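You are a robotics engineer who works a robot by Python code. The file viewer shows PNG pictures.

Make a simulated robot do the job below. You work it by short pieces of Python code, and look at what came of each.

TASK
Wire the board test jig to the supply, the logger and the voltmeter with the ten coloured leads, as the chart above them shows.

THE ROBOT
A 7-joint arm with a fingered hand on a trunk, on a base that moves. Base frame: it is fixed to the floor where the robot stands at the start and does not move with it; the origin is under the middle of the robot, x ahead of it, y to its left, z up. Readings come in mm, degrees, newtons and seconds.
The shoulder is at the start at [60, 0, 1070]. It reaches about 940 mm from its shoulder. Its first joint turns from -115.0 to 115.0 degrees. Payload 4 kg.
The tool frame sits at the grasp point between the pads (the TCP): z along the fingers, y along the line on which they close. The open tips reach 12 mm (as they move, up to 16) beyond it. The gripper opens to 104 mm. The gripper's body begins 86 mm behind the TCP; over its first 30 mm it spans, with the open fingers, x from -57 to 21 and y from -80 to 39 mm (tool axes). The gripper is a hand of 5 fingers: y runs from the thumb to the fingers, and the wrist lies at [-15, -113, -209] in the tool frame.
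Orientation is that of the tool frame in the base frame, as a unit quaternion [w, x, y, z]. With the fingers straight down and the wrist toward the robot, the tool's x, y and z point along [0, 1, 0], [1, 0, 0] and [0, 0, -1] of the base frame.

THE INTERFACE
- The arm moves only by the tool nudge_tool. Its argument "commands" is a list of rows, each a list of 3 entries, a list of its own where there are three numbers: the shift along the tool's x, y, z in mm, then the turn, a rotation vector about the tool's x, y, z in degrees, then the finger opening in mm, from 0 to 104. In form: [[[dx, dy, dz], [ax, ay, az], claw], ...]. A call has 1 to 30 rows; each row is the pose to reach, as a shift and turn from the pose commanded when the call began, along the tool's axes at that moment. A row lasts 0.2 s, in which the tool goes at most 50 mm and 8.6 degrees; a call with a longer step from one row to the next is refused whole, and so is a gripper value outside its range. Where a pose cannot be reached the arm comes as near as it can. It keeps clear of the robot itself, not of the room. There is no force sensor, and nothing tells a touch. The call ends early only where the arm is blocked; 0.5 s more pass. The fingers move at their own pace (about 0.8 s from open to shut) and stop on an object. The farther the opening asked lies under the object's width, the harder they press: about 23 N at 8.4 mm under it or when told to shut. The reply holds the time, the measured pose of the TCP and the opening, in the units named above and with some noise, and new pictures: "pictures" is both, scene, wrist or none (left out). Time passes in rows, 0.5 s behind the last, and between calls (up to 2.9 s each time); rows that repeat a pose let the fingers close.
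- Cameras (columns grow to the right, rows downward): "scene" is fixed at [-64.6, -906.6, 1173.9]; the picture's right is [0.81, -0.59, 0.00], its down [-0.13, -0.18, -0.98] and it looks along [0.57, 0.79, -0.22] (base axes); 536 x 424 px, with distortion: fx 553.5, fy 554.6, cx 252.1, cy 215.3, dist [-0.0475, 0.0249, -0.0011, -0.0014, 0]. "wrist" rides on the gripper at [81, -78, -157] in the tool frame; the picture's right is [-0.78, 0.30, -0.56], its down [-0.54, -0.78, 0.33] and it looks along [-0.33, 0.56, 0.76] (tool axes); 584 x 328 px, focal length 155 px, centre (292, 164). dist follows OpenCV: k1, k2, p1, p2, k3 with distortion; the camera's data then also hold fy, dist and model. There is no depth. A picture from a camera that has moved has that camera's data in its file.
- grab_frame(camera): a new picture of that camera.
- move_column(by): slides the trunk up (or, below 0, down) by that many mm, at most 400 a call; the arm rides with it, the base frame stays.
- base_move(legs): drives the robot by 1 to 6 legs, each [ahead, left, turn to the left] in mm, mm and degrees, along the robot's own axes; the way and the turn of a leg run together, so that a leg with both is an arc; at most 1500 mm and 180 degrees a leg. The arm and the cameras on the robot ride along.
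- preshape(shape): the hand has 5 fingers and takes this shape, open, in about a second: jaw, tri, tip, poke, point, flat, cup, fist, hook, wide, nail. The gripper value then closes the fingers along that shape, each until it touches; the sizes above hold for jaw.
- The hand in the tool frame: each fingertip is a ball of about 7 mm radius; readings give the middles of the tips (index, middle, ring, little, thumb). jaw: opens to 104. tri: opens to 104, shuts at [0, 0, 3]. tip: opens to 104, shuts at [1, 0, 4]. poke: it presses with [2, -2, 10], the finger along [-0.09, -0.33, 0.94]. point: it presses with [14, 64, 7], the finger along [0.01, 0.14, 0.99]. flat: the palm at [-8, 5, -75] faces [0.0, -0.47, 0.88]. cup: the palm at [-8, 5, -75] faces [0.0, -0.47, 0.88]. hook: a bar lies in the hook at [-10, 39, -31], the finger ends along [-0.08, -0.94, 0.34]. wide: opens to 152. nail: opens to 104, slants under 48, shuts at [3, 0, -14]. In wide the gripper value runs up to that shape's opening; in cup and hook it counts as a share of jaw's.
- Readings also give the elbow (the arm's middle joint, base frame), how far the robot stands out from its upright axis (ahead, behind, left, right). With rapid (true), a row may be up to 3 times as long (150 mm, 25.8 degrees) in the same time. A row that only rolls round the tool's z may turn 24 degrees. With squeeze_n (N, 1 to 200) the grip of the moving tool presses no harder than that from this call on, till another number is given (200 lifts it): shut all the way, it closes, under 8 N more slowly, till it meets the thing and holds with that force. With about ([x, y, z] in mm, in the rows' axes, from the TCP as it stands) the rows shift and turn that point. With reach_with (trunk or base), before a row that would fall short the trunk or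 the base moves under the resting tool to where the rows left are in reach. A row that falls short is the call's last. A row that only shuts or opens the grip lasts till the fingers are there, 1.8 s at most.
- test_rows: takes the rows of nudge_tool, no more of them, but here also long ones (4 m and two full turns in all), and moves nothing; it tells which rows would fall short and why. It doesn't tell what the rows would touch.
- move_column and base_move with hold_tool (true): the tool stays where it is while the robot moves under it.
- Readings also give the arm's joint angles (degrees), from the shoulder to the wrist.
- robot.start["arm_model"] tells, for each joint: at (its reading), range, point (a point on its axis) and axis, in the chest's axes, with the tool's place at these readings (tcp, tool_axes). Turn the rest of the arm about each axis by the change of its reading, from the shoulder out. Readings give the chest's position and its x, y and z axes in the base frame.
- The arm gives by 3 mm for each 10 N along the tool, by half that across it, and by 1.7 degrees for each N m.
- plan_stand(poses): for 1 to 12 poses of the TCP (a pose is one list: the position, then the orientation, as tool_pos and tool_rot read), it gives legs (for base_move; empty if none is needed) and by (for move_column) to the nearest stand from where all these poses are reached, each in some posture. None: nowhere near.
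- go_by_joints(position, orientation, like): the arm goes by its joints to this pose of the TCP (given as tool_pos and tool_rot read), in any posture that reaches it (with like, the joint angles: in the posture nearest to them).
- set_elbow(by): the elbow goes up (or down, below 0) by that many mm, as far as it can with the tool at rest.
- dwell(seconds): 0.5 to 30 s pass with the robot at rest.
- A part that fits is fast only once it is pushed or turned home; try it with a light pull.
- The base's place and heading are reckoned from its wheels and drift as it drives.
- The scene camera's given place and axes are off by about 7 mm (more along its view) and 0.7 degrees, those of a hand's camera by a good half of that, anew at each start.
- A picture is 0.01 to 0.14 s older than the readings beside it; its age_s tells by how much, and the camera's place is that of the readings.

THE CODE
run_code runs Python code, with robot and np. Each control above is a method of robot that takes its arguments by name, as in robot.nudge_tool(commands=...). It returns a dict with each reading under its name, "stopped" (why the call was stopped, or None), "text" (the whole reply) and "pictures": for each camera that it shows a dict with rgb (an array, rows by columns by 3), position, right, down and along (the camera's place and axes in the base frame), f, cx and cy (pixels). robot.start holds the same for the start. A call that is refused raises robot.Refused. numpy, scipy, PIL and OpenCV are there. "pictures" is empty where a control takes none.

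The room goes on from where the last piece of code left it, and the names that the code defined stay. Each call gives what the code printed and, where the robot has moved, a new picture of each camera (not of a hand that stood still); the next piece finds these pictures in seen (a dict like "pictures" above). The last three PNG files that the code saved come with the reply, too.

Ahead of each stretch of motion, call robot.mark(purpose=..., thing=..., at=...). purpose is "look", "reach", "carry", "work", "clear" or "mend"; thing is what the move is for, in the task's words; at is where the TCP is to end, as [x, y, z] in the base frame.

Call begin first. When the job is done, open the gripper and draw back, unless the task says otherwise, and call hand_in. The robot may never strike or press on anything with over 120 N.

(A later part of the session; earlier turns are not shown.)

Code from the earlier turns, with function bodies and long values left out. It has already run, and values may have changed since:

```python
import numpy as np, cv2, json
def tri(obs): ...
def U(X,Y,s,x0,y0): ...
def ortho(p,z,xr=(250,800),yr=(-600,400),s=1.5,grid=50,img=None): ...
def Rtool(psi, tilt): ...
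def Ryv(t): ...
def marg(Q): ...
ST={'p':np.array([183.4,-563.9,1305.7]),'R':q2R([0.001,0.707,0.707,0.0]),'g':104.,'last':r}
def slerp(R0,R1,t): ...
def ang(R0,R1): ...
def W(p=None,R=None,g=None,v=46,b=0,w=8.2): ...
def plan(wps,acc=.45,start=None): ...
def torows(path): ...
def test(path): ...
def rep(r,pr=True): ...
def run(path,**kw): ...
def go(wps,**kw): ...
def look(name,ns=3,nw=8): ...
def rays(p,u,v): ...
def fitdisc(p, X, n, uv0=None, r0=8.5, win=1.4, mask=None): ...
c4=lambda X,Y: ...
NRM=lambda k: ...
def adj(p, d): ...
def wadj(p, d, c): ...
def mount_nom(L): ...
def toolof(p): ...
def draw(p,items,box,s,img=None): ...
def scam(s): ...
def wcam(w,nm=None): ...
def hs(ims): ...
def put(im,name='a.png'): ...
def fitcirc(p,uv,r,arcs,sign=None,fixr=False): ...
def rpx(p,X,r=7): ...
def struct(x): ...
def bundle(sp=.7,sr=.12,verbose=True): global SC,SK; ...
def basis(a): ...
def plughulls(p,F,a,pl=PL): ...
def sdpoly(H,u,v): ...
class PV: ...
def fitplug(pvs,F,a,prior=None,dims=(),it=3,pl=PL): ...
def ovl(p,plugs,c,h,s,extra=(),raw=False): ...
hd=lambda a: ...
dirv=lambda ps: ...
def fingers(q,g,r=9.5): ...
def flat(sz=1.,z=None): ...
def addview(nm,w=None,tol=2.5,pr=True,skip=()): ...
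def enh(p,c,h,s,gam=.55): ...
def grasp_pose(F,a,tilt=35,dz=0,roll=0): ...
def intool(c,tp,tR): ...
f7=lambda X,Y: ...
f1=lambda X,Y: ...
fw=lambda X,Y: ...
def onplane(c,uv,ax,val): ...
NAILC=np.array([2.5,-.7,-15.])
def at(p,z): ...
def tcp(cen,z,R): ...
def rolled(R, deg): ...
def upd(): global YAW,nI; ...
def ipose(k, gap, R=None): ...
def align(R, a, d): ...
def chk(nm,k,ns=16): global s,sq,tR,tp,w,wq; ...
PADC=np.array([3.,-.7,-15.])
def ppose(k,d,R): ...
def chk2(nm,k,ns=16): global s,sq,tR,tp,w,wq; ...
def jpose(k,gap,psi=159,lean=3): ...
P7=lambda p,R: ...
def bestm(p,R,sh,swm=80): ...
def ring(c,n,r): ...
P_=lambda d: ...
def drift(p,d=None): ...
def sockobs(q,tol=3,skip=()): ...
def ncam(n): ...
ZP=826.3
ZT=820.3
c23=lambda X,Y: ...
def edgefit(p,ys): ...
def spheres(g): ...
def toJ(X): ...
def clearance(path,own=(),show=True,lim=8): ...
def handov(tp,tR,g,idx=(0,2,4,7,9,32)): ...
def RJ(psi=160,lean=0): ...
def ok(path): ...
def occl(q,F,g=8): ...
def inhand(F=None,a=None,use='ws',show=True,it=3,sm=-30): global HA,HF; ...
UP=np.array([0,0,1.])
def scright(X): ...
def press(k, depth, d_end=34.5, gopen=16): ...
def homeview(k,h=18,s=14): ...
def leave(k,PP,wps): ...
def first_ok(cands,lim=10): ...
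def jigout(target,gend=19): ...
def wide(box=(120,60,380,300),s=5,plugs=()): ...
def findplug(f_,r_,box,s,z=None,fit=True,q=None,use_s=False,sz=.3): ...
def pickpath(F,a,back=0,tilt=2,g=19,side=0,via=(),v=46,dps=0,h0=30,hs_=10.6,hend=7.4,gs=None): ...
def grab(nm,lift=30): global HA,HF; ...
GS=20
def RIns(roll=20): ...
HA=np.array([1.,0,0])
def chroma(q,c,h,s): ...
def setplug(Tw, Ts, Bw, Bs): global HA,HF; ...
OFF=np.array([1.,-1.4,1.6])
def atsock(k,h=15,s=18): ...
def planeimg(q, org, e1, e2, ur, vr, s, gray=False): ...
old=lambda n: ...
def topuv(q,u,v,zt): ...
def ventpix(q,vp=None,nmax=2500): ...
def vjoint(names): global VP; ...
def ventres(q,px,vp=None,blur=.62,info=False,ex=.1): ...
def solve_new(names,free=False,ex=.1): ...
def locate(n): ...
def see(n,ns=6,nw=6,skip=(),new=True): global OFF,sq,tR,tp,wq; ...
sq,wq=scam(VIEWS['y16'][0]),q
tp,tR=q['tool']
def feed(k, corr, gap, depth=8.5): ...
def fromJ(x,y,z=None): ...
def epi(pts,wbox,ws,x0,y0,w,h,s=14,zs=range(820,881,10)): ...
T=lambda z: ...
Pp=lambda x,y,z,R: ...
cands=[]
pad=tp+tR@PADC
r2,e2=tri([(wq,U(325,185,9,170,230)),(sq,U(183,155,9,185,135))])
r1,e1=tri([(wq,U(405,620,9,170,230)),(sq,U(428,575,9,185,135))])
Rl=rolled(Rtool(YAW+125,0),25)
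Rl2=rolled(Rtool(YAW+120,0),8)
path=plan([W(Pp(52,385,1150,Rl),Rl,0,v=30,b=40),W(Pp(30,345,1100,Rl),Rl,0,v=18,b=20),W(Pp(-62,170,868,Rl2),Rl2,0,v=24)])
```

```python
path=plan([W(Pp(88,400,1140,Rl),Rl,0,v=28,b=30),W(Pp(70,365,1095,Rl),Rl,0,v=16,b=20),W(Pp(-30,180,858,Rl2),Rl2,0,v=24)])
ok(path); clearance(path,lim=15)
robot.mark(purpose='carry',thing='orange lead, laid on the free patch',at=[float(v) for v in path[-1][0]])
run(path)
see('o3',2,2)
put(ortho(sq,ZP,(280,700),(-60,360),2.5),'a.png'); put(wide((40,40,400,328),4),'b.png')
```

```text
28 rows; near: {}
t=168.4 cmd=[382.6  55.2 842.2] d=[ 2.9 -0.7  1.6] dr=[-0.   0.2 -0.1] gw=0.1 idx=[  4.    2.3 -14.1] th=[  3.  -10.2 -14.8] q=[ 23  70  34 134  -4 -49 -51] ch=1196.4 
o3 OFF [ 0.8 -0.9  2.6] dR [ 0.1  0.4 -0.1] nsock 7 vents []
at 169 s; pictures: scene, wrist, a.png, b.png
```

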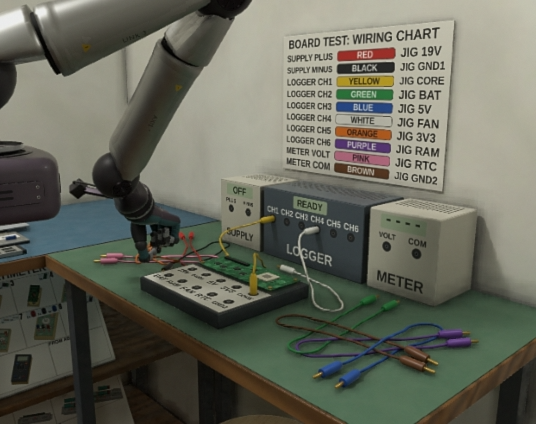

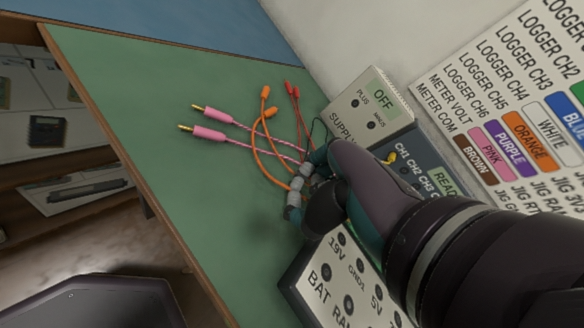

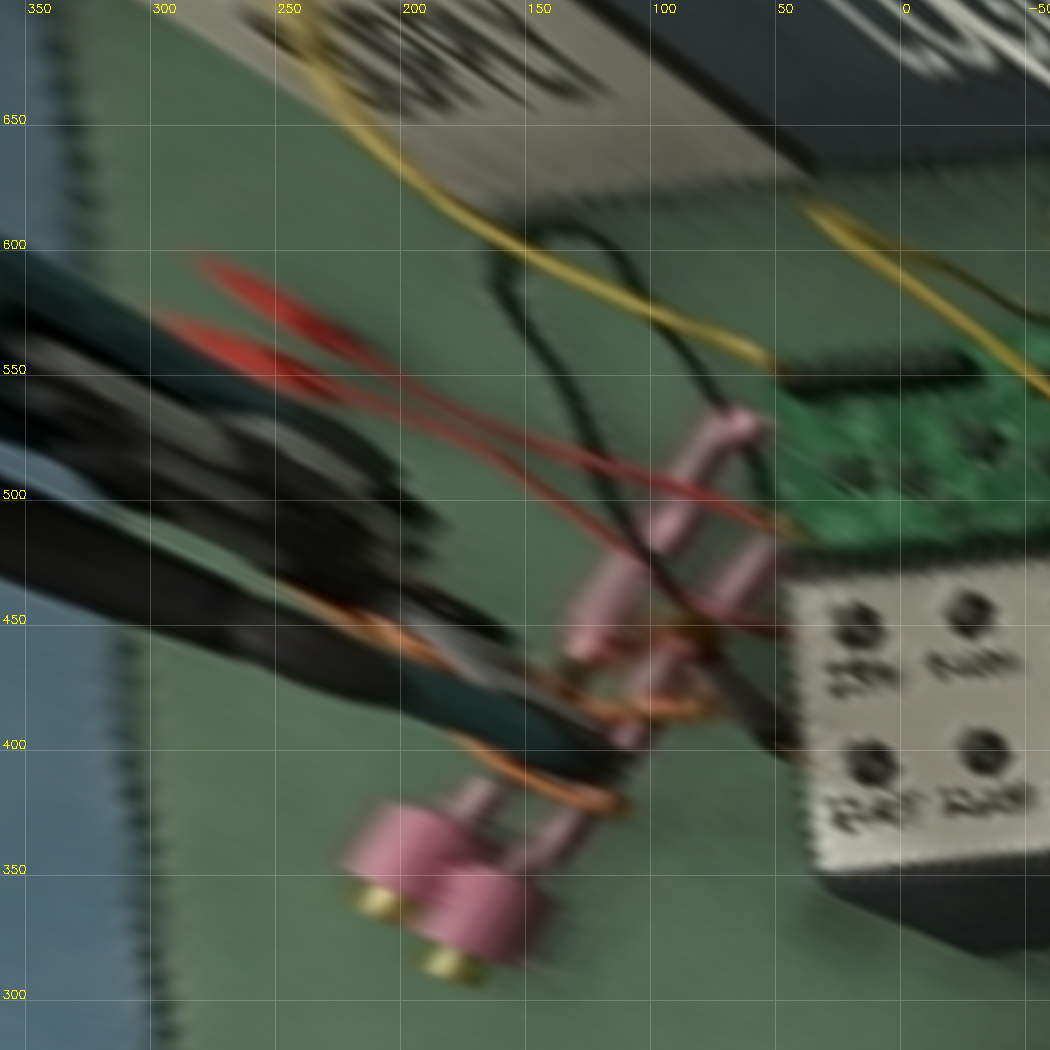

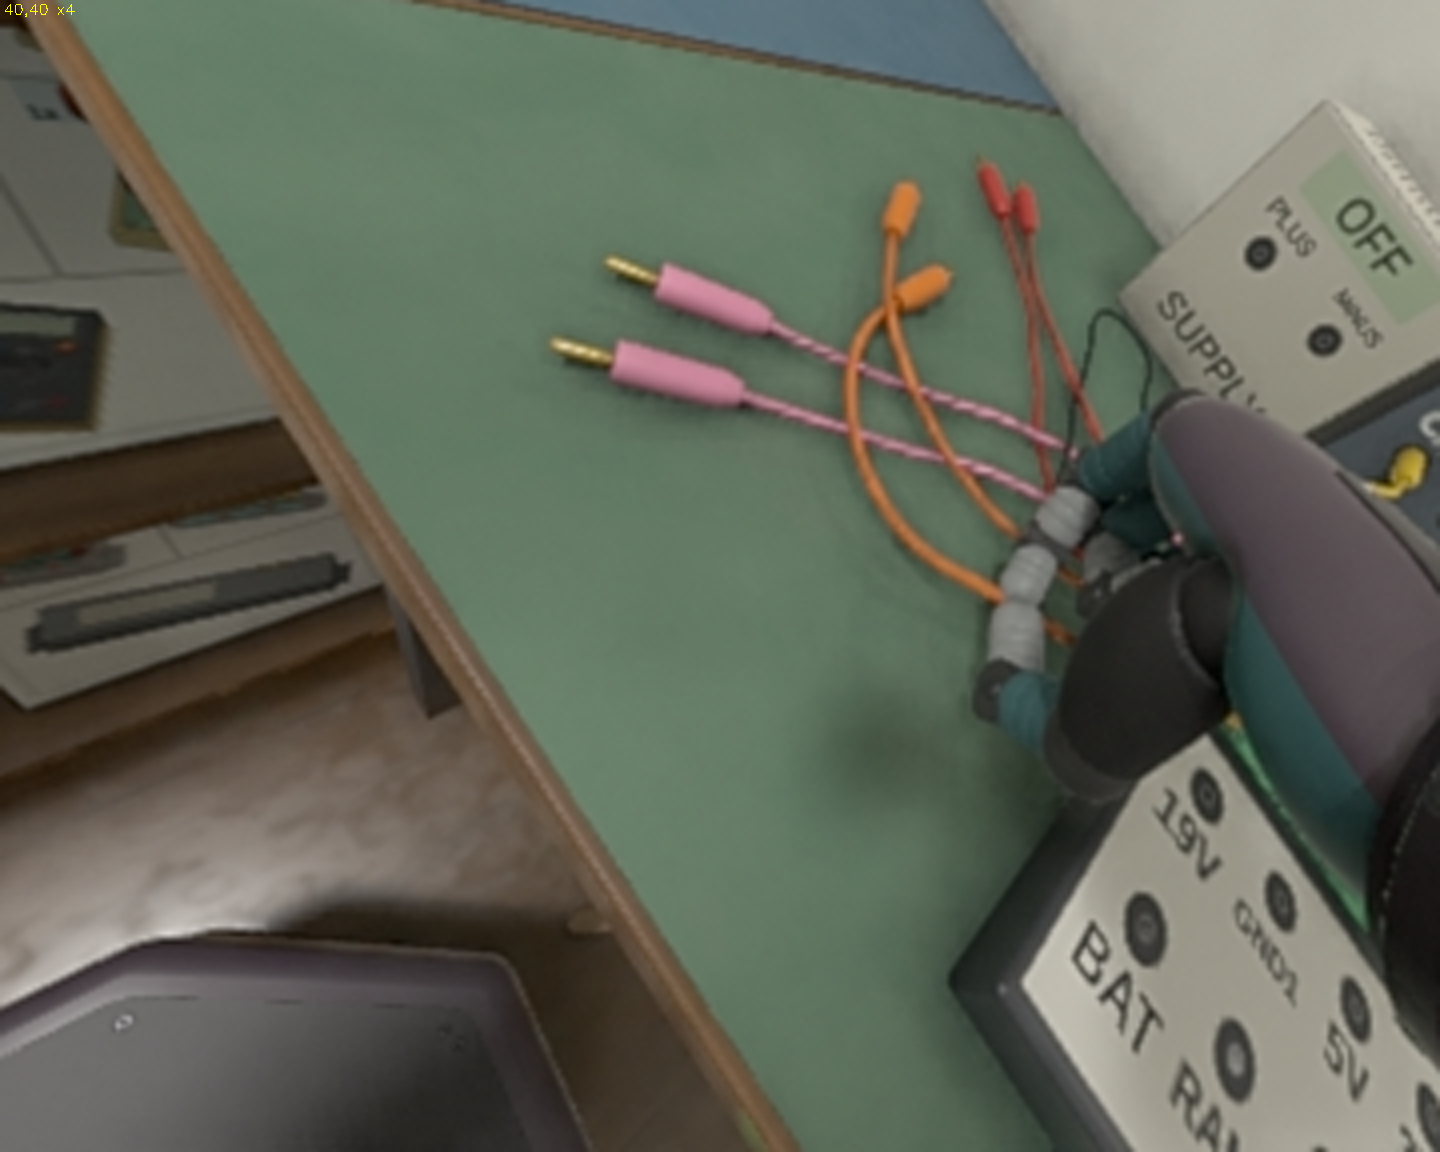

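```python
F1,a1=findplug((908,187),(893,236),(40,40),4); F2,a2=findplug((942,276),(897,303),(40,40),4)
def hoverpose(F,a,h=48,tilt=2,back=0):
    R=Rtool(hd(a),tilt); return at(F-(GS+back)*dirv(hd(a)),ZT+h)-R@NAILC-np.array([1.5,-1.2,1.6]),R
print(GS)
ph,Rh=hoverpose(F1,a1)
p=ST['p']; R=ST['R']
path=[(p,R,19.)]+plan([W(p+[0,0,32],R,19,v=20,b=18),W(at((p+ph)/2,ph[2]+28),slerp(R,Rh,.5),19,b=50),W(ph,Rh,19)],start=dict(p=p,R=R,g=19.))
ok(path); clearance(path)
robot.mark(purpose='reach',thing='orange lead, first plug',at=[float(v) for v in ph])
run(path,squeeze_n=200)
see('o4',3,6)
put(wide((160,100,360,270),7,[(F1,a1),(F2,a2)]))
```

```text
F [482.33 248.5  826.25] hd 44.0 az -0.005 [7.2]
F [468.31 198.04 826.27] hd 19.2 az -0.005 [9.2]
20
14 rows; near: {}
t=172.8 cmd=[465.5 233.9 851.6] d=[ 2.7 -2.4  3.3] dr=[ 0.1  0.6 -0.4] gw=19.9 idx=[  3.   17.  -13.2] th=[  2.6 -18.1 -15. ] q=[-17  82  57  84  80 -88 -32] ch=1194.8 
o4 OFF [ 1.6 -0.8  2.7] dR [ 0.   0.4 -0.3] nsock 4 vents []
at 173 s; pictures: scene, wrist, a.png
```

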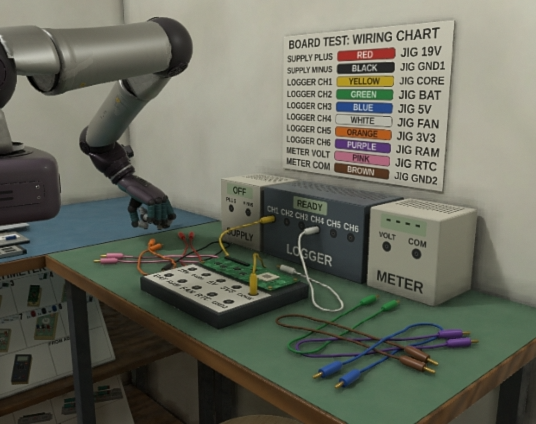

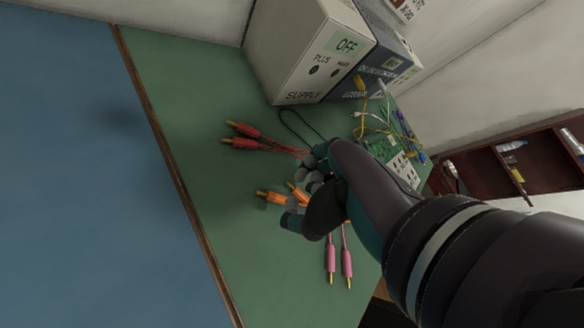

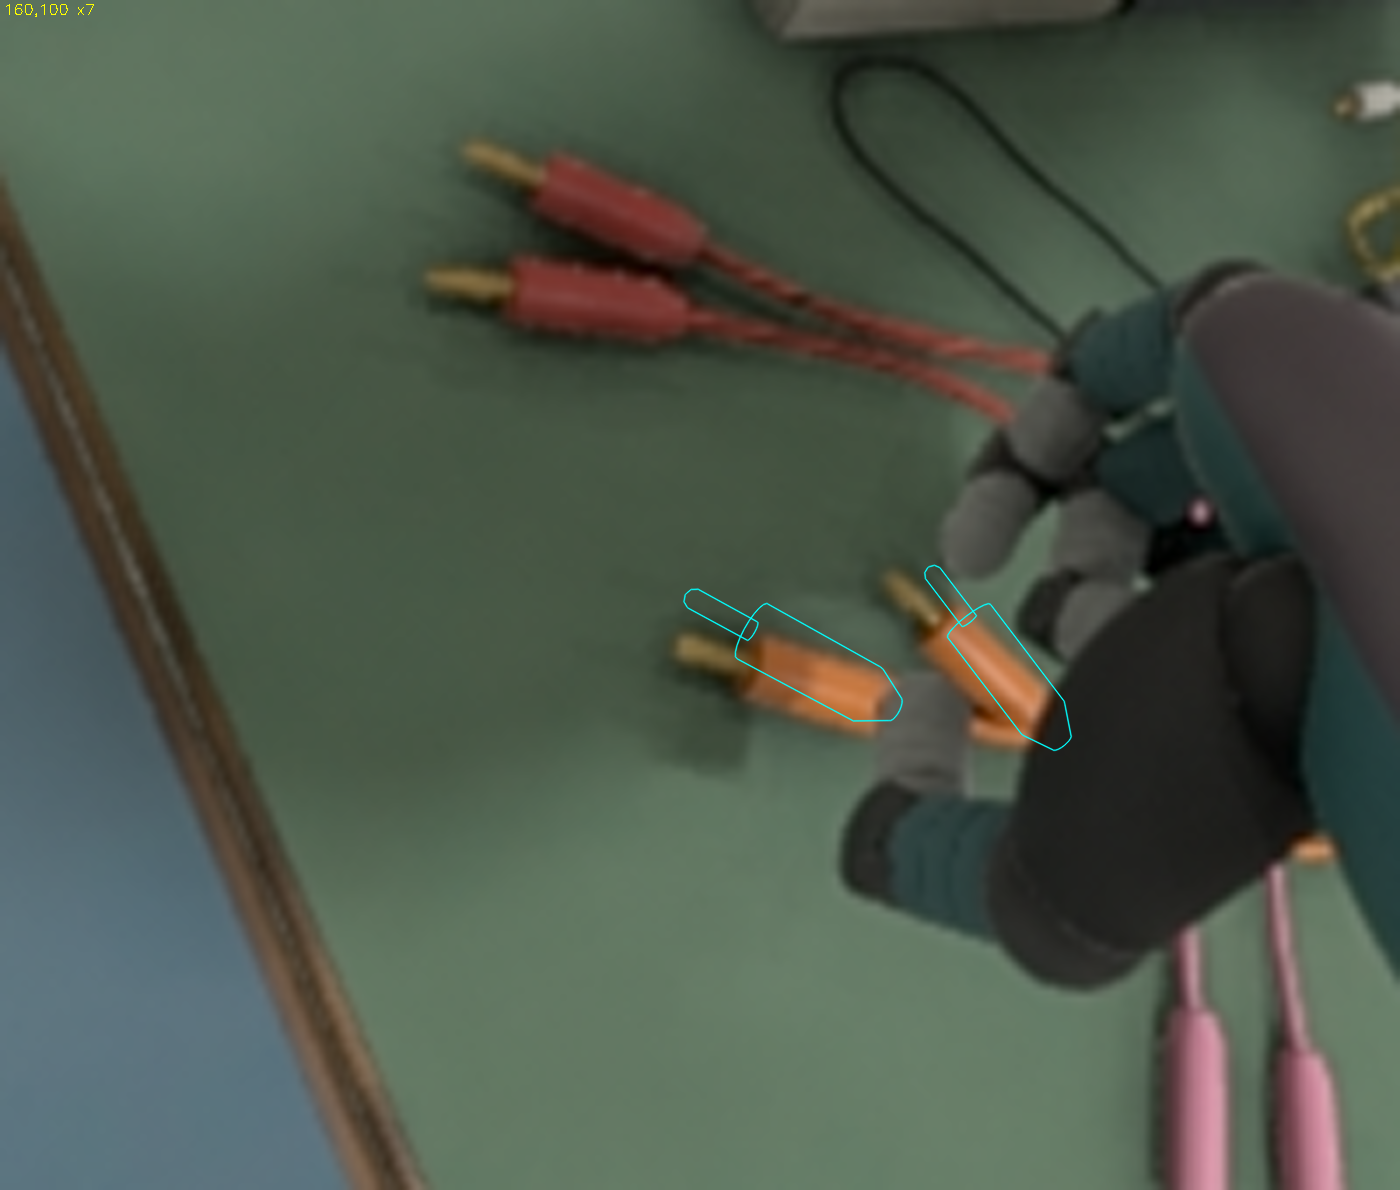

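```python
F1,a1=findplug((748,668),(905,708),(160,100),7,use_s=True); F2,a2=findplug((938,632),(1045,728),(160,100),7,use_s=True)
put(hs([ovl(wq,[(F1,a1),(F2,a2)],(F1+F2)/2-15*a1,36,10),ovl(sq,[(F1,a1),(F2,a2)],(F1+F2)/2-15*a1,24,15)]))
c=F1-20*a1; Rp=Rtool(hd(a1),0); print('twin tip, F, rear in hand axes',[(Rp.T@(x-c)).round(0) for x in (F2+15*a2,F2,F2-34*a2)])
```

```text
F [474.74 249.82 827.19] hd 54.0 az -0.055 [11.7, 10.3]
F [468.97 205.36 826.15] hd 29.7 az 0.037 [15.4, 9.9]
twin tip, F, rear in hand axes [array([-6., 28.,  2.]), array([-19.,  21.,   2.]), array([-50.,   7.,   3.])]
at 173 s; pictures: a.png
```

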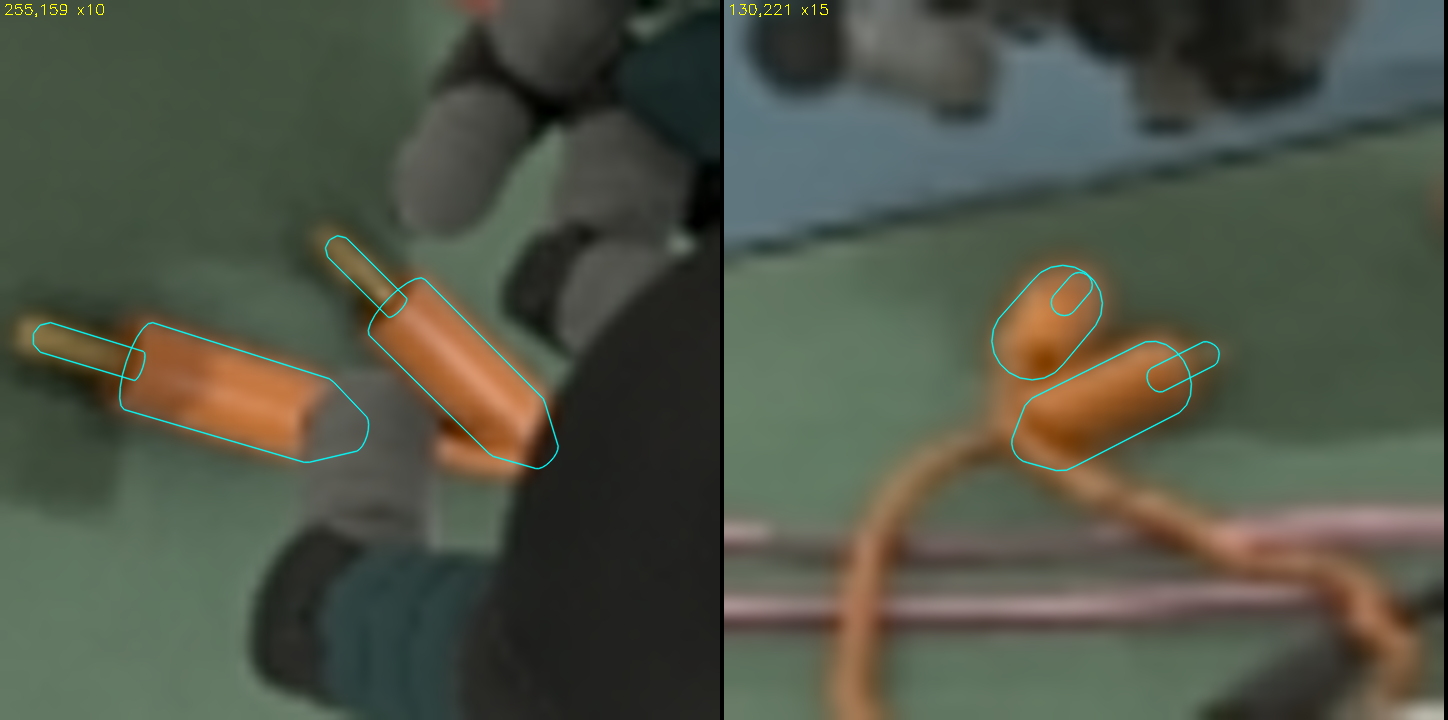

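```python
F1=F1+2.2*a1
path=pickpath(F1,a1,h0=26); ok(path); clearance(path)
robot.mark(purpose='reach',thing='orange lead, first plug',at=[float(v) for v in path[-1][0]])
run(path)
robot.mark(purpose='carry',thing='orange plug to jig 3V3',at=[float(v) for v in SK['3V3']+[0,0,20]])
grab('o5')
F,a=inhand()
```

```text
6 rows; near: {'bench': (-4.2, 5, (1, -35, -13))}
t=174.3 cmd=[462.  234.2 810. ] d=[ 2.5 -1.2  2. ] dr=[-0.   0.3 -0.2] gw=20.0 idx=[  3.   17.  -13.2] th=[  2.6 -18.1 -15. ] q=[-17  84  53  86  73 -81 -35] ch=1194.8 
t=175.4 cmd=[462.  234.2 810. ] d=[ 3.7 -1.5  2.8] dr=[-0.1  0.2 -0.3] gw=11.2 idx=[  3.2  10.9 -14.5] th=[  2.9 -14.  -15.6] q=[-17  84  53  86  73 -81 -35] ch=1194.7 
t=176.7 cmd=[462.  234.2 840. ] d=[3.4 0.  2. ] dr=[ 0.   0.2 -0.2] gw=8.5 idx=[  2.9   9.6 -14. ] th=[  2.2 -13.3 -15.1] q=[-16  81  55  88  75 -82 -36] ch=1194.7 
o5 OFF [ 1.3 -0.3  1.5] dR [ 0.1  0.2 -0.2] nsock 4 vents []
HF [ 22.83  -1.81 -13.7 ] HA [ 1.   -0.07  0.02] tip [ 37.78  -2.94 -13.38] sd [0.42 0.92 1.53 0.56 0.91] [7.5, 4.4]
at 177 s; pictures: scene, wrist, a.png
```

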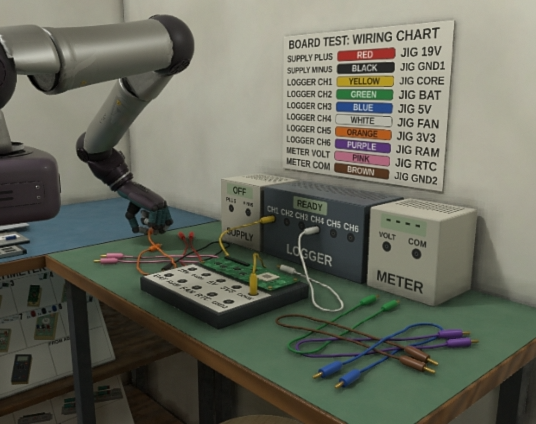

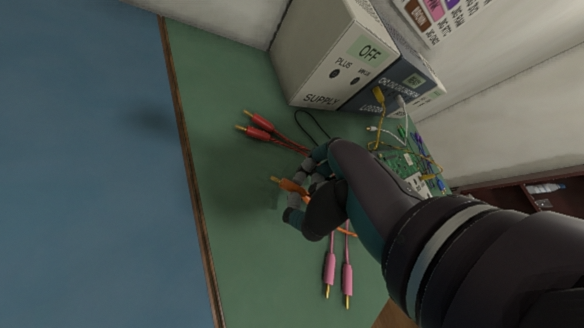

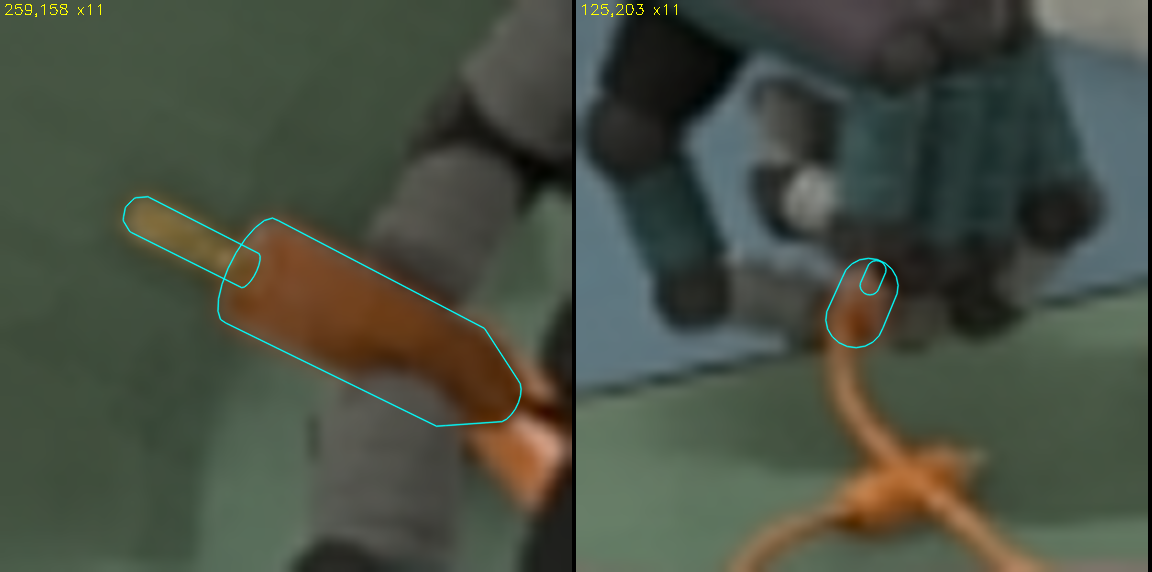

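```python
OFF0=np.array([1.7,-1.1,1.7])
def jigin(k,psi=160,gap=42,ups=(955,985,1020),mids=()):
    Rj=align(RJ(psi),HA,-NRM(k)); pj=ipose(k,gap,Rj)-OFF0; p0,R0=ST['p'],ST['R']; out=[]
    for zt in ups:
        for fw,t in ((25,.55),(60,.5),(60,.7),(100,.45)):
            w=[W(at(p0+(pj-p0)*.1,min(zt,p0[2]+60)),slerp(R0,Rj,.08),0,v=24,b=35)]+list(mids)+[W(at(p0+(pj-p0)*.62+dirv(YAW)*fw,zt),slerp(R0,Rj,t),0,v=36,b=90),W(pj+UP*22,slerp(R0,Rj,.97),0,v=30,b=16),W(pj,Rj,0,v=14)]
            out.append(plan(w))
    return out
def first_ok(cands,lim=10,minc=None):
    for i,path in enumerate(cands):
        if minc is not None:
            w=clearance(path[2:],show=False)
            if min(v[0] for v in w.values())<minc: print(i,'tight',{k:v for k,v in w.items() if v[0]<minc}); continue
        t=test(path)
        if t.startswith('every row is in reach'):
            print('variant',i,end=' '); clearance(path,lim=lim); return path
        print(i,t[:170])
    raise RuntimeError('reach')
path=first_ok(jigin('3V3'),minc=6)
run(path,squeeze_n=10)
see('o6',6,8)
F,a=inhand()
```

```text
0 would fall short: row 18, 19, 20 (row 18: the arm would meet the robot's body; short by 8.0 mm and 3.0 degrees; another posture of the arm reaches the last pose; with rea
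variant 1 20 rows; near: {}
t=182.1 cmd=[ 444.4 -168.1  924.7] d=[ 0.1 -1.6  0.6] dr=[ 0.1  0.5 -0.1] gw=7.1 idx=[  2.9   9.6 -14. ] th=[  2.5 -11.8 -15.8] q=[  28   82   -5  126  -51 -114 -104] ch=1198.1 
o6 OFF [ 0.4 -1.9  0.7] dR [0.1 0.4 0.2] nsock 5 vents []
HF [ 21.71  -0.03 -11.8 ] HA [ 1.   -0.05  0.01] tip [ 36.69  -0.81 -11.72] sd [0.48 0.17 0.27 0.25 0.51] [13.1, 9.5]
at 187 s; pictures: scene, wrist, a.png
```

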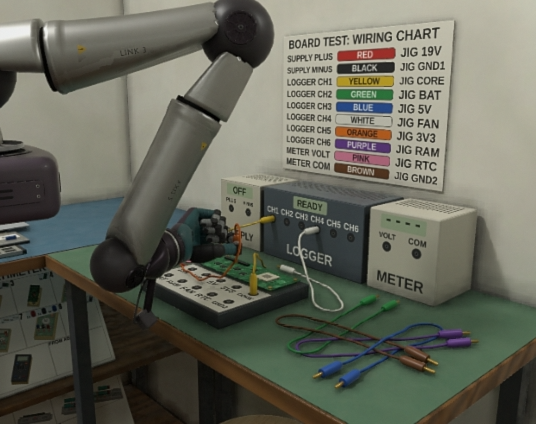

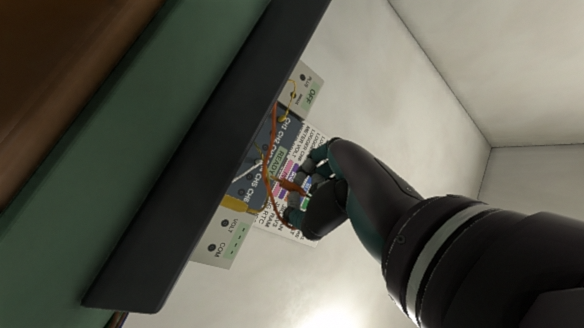

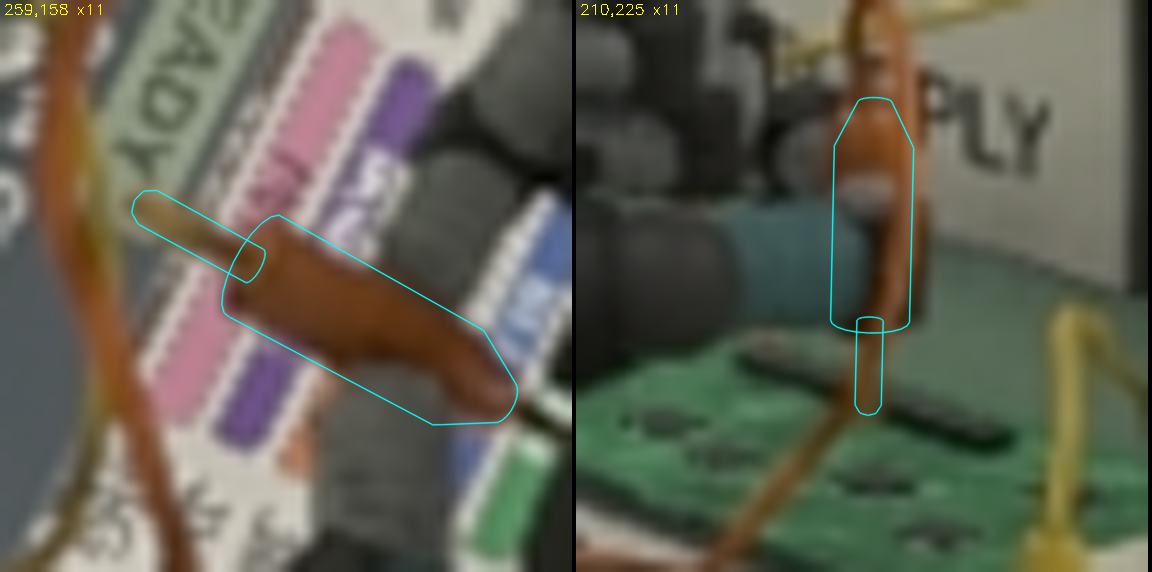

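```python
def sview(x0,y0,w,h,s,g=.7): 
    im=cv2.resize((255*(np.clip(sq['rgbf'][y0:y0+h,x0:x0+w],0,255)/255)**g).astype(np.uint8),None,fx=s,fy=s,interpolation=cv2.INTER_LANCZOS4); cv2.putText(im,f'{x0},{y0} x{s}',(3,14),0,.5,(255,255,0),1); return im
see('o6',10,6)
put(sview(160,200,110,105,11),'a.png'); put(wide((230,80,350,250),7),'b.png')
```

```text
o6 OFF [ 0.4 -1.9  0.7] dR [0.1 0.4 0.2] nsock 5 vents []
at 196 s; pictures: a.png, b.png
```

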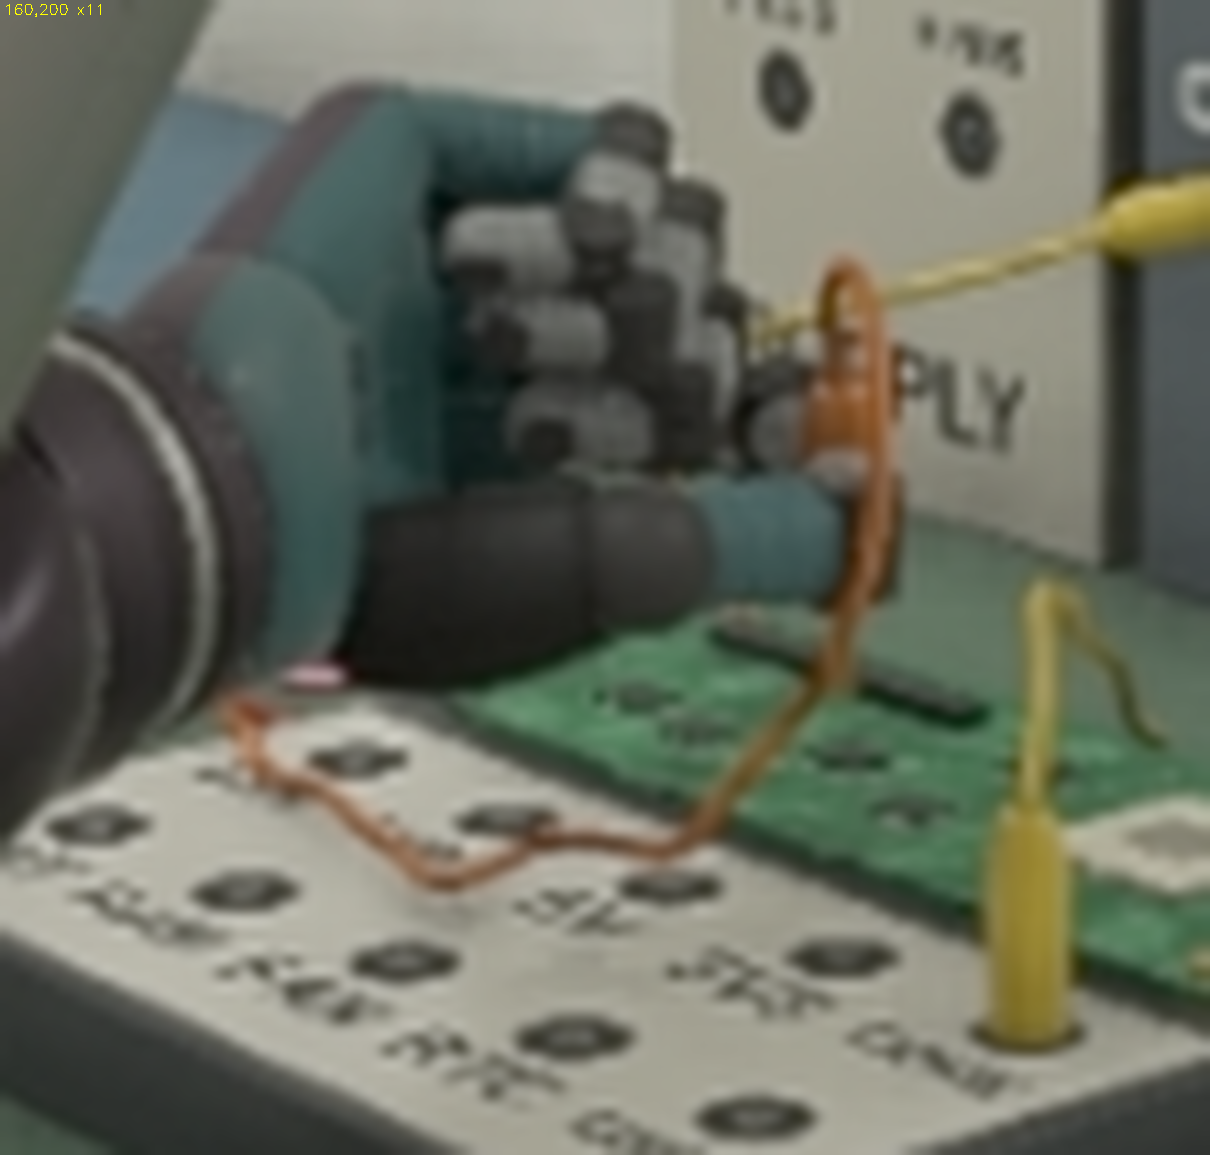

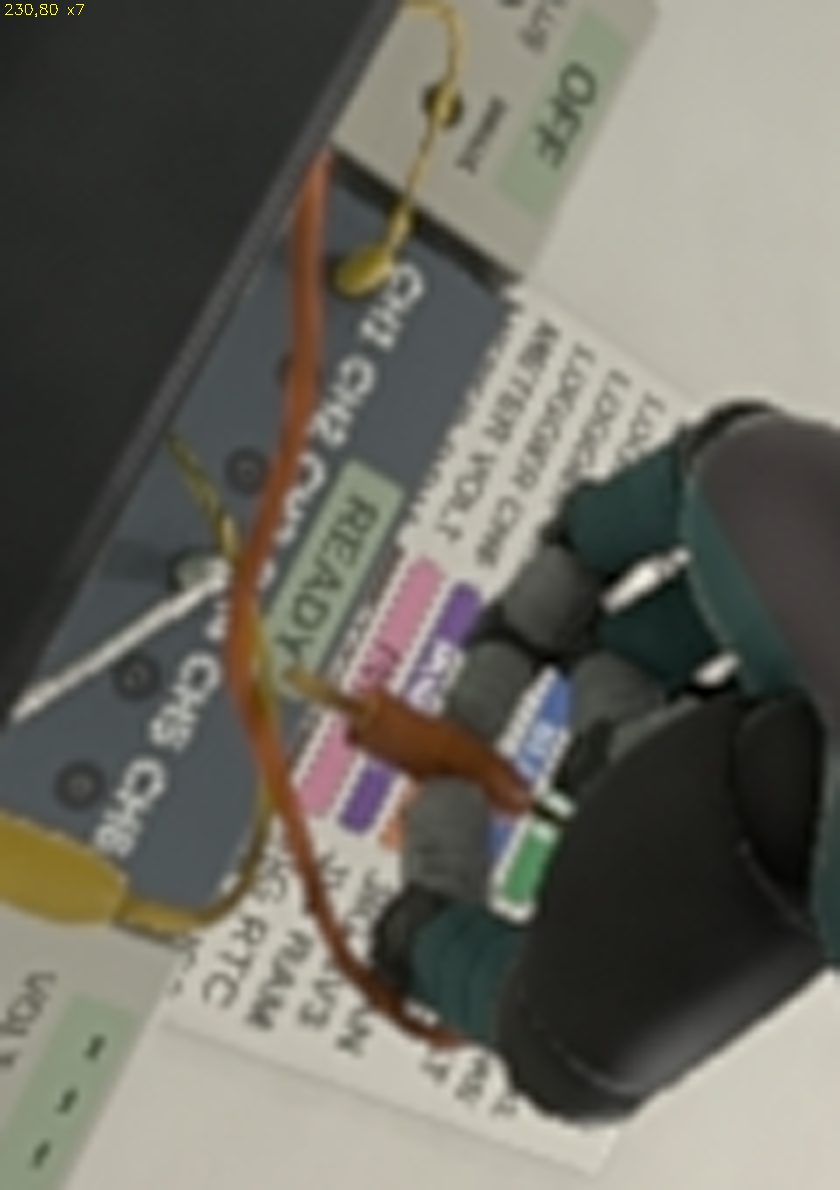

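```python
def approach(k,gap=2.5,R=None,v=14):
    R=align(ST['R'] if R is None else R,HA,-NRM(k)); p=ipose(k,gap,R)-OFF
    path=plan([W(p+NRM(k)*8,R,0,v=v,b=4),W(p,R,0,v=5)]); clearance(path,lim=7); run(path)
approach('3V3')
see('o7',5,5)
F,a=inhand(show=False); atsock('3V3')
```

```text
5 rows; near: {}
t=200.7 cmd=[ 443.2 -167.6  885.2] d=[ 1.8 -1.1  1.5] dr=[ 0.1  0.5 -0.1] gw=7.0 idx=[  2.9   9.6 -14. ] th=[  2.5 -11.8 -15.8] q=[  36   90    0  120  -57 -108 -112] ch=1199.7 
o7 OFF [ 0.9 -1.2 -0. ] dR [0.1 0.5 0. ] nsock 0 vents []
HF [ 19.5   -1.41 -12.88] HA [ 1.   -0.03  0.04] tip [ 34.49  -1.79 -12.3 ] sd [0.8  1.06 1.31 0.95 0.71] [0.5, 10.5]
tip-mouth [-0.69 -0.02  4.04]
at 201 s; pictures: scene, wrist, a.png
```

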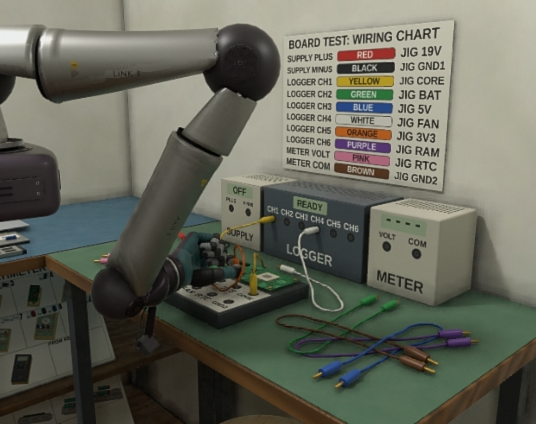

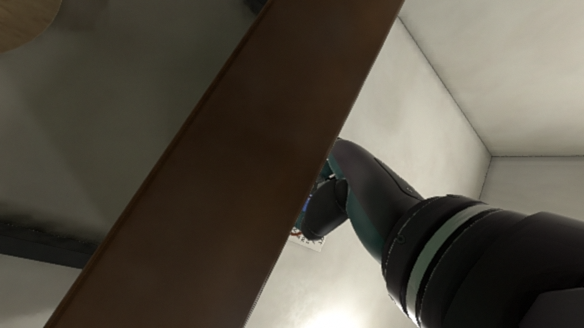

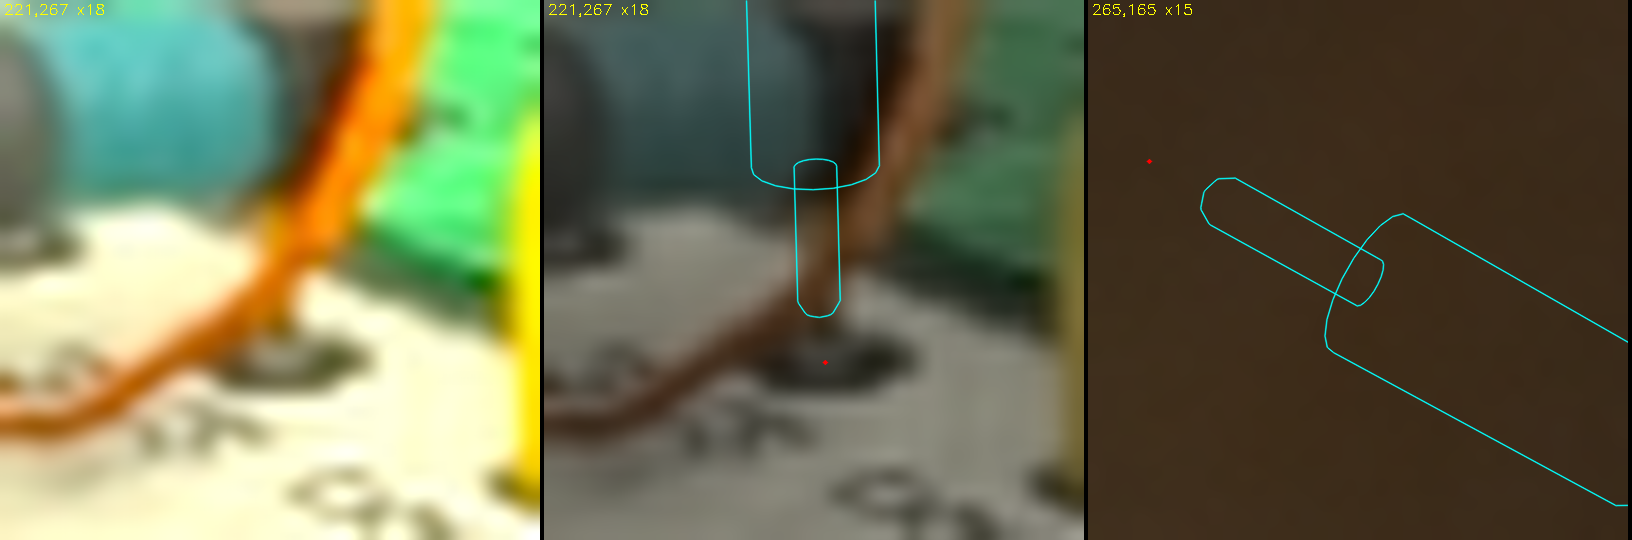

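```python
HF=np.array([21.71,-.03,-11.8]); HA=np.array([1,-.051,.006]); HA/=np.linalg.norm(HA)
atsock('3V3',12,22)
```

```text
tip-mouth [0.29 0.73 1.88]
at 201 s; pictures: a.png
```

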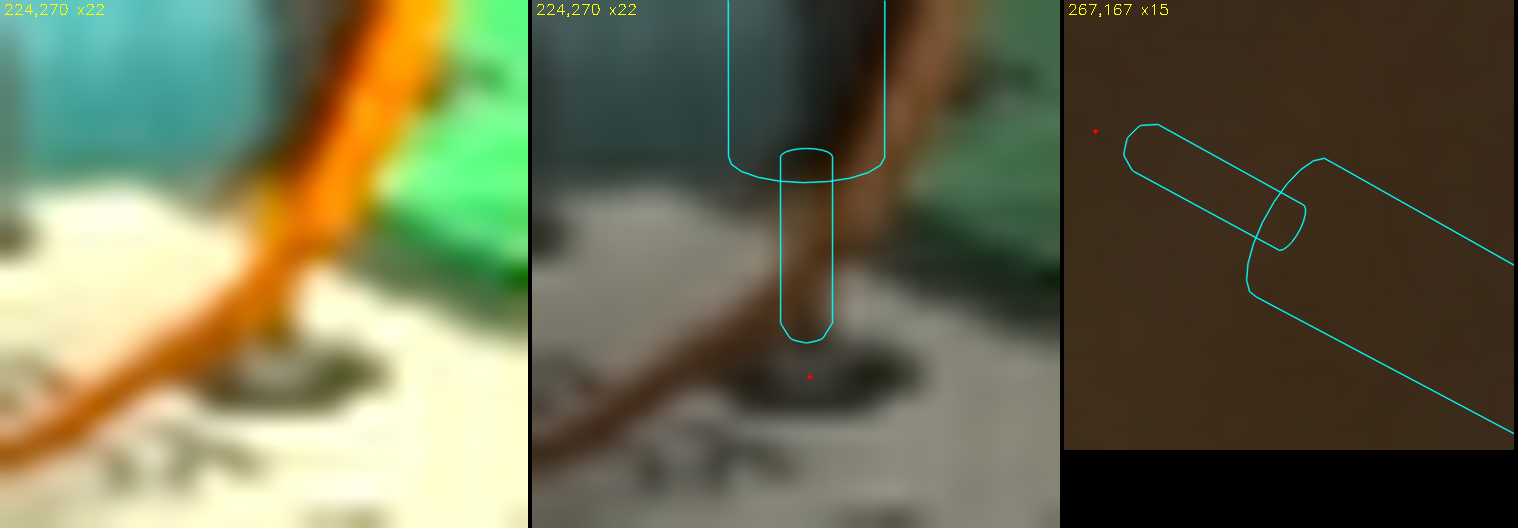

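```python
feed('3V3',(0.05,-.7,0),1.9)
see('o8',5,2)
atsock('3V3',14,18)
```

```text
t=202.3 cmd=[ 443.3 -168.3  874.8] d=[ 1.2 -1.   1.1] dr=[ 0.3  0.5 -0.1] gw=7.0 idx=[  2.9   9.6 -14. ] th=[  2.5 -11.8 -15.8] q=[  44   91    5  119  -63 -101 -116] ch=1194.7 
o8 OFF [ 0.5 -1.  -0.3] dR [0.1 0.5 0.1] nsock 0 vents []
tip-mouth [-0.04  0.25 -8.78]
at 202 s; pictures: scene, wrist, a.png
```

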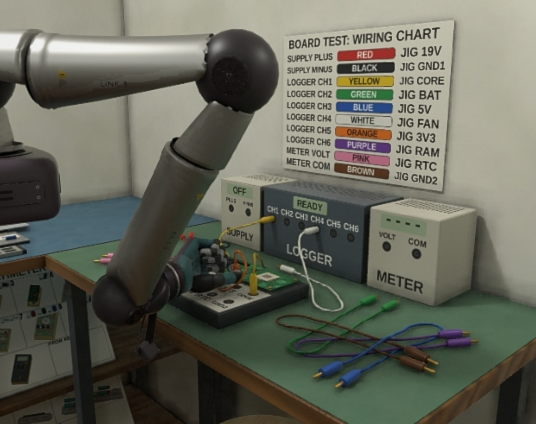

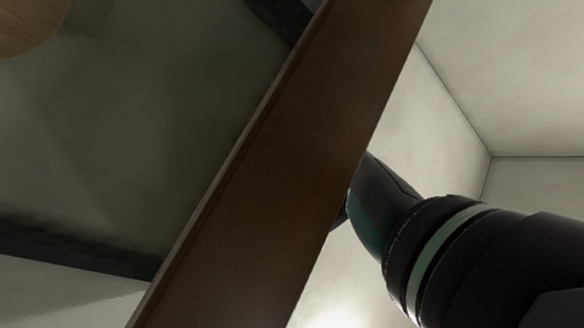

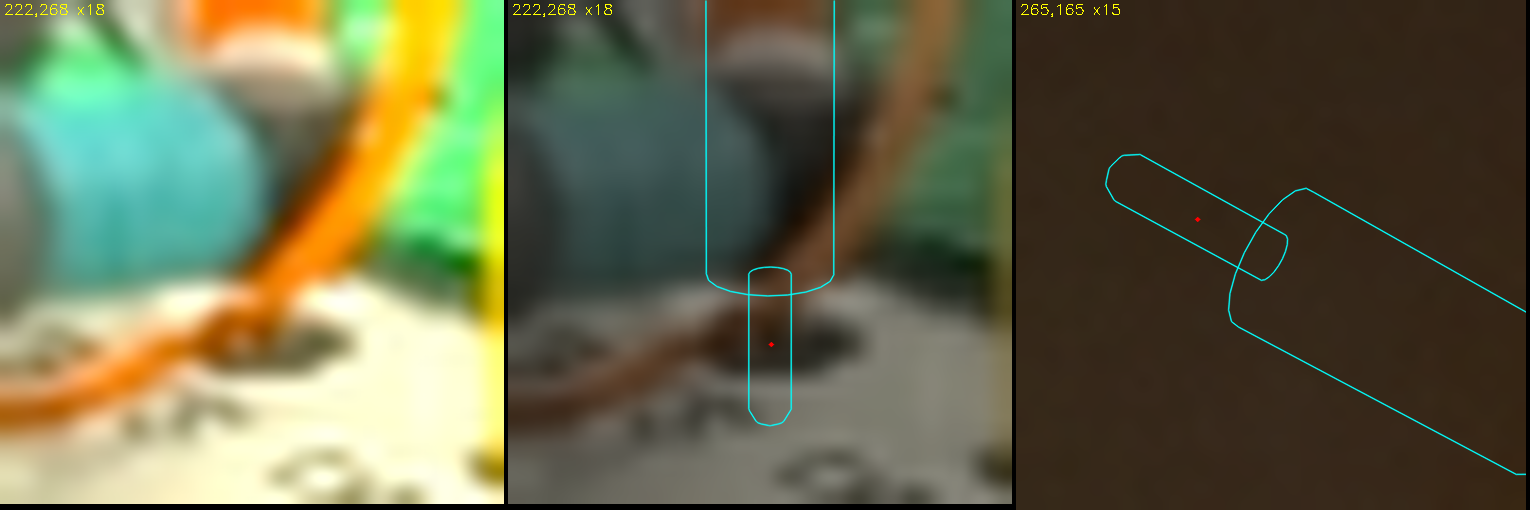

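```python
F=tp+tR@HF; a=tR@HA
put(hs([chroma(sq,F-12*a,26,13),ovl(sq,[(F,a)],F-12*a,26,13)]))
```

```text
at 202 s; pictures: a.png
```

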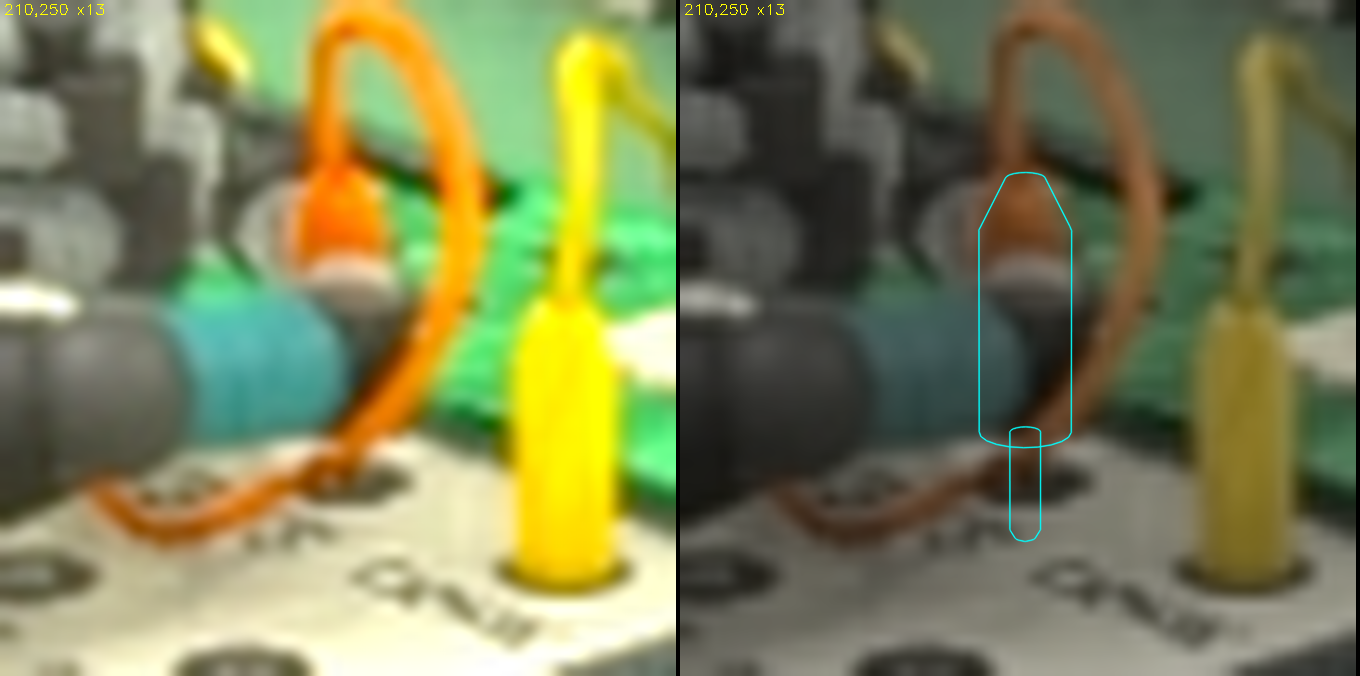

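```python
robot.mark(purpose='work',thing='orange plug into 3V3, press home',at=[float(v) for v in ST['p']+[0,0,8]])
PP=press('3V3',8.7)
see('o9',4,2)
pad=tp+tR@PADC; print('pads from mouth',(pad-SK['3V3'])@NRM('3V3')-.7)
put(hs([homeview('3V3'),chroma(sq,SK['3V3']+15*UP,18,14)])); put(sview(90,215,170,90,8),'b.png')
```

```text
t=206.8 cmd=[ 446.8 -167.8  884.3] d=[1.5 0.3 6.7] dr=[ 0.4  0.4 -0.2] gw=0.1 idx=[  4.6   1.4 -15.2] th=[  2.2  -7.5 -16.3] q=[  48   89    8  121  -64  -97 -117] ch=1196.1 
o9 OFF [1.  0.4 5.2] dR [0.3 0.3 0.1] nsock 0 vents []
pads from mouth 39.92383150050584
at 207 s; pictures: scene, wrist, a.png, b.png
```

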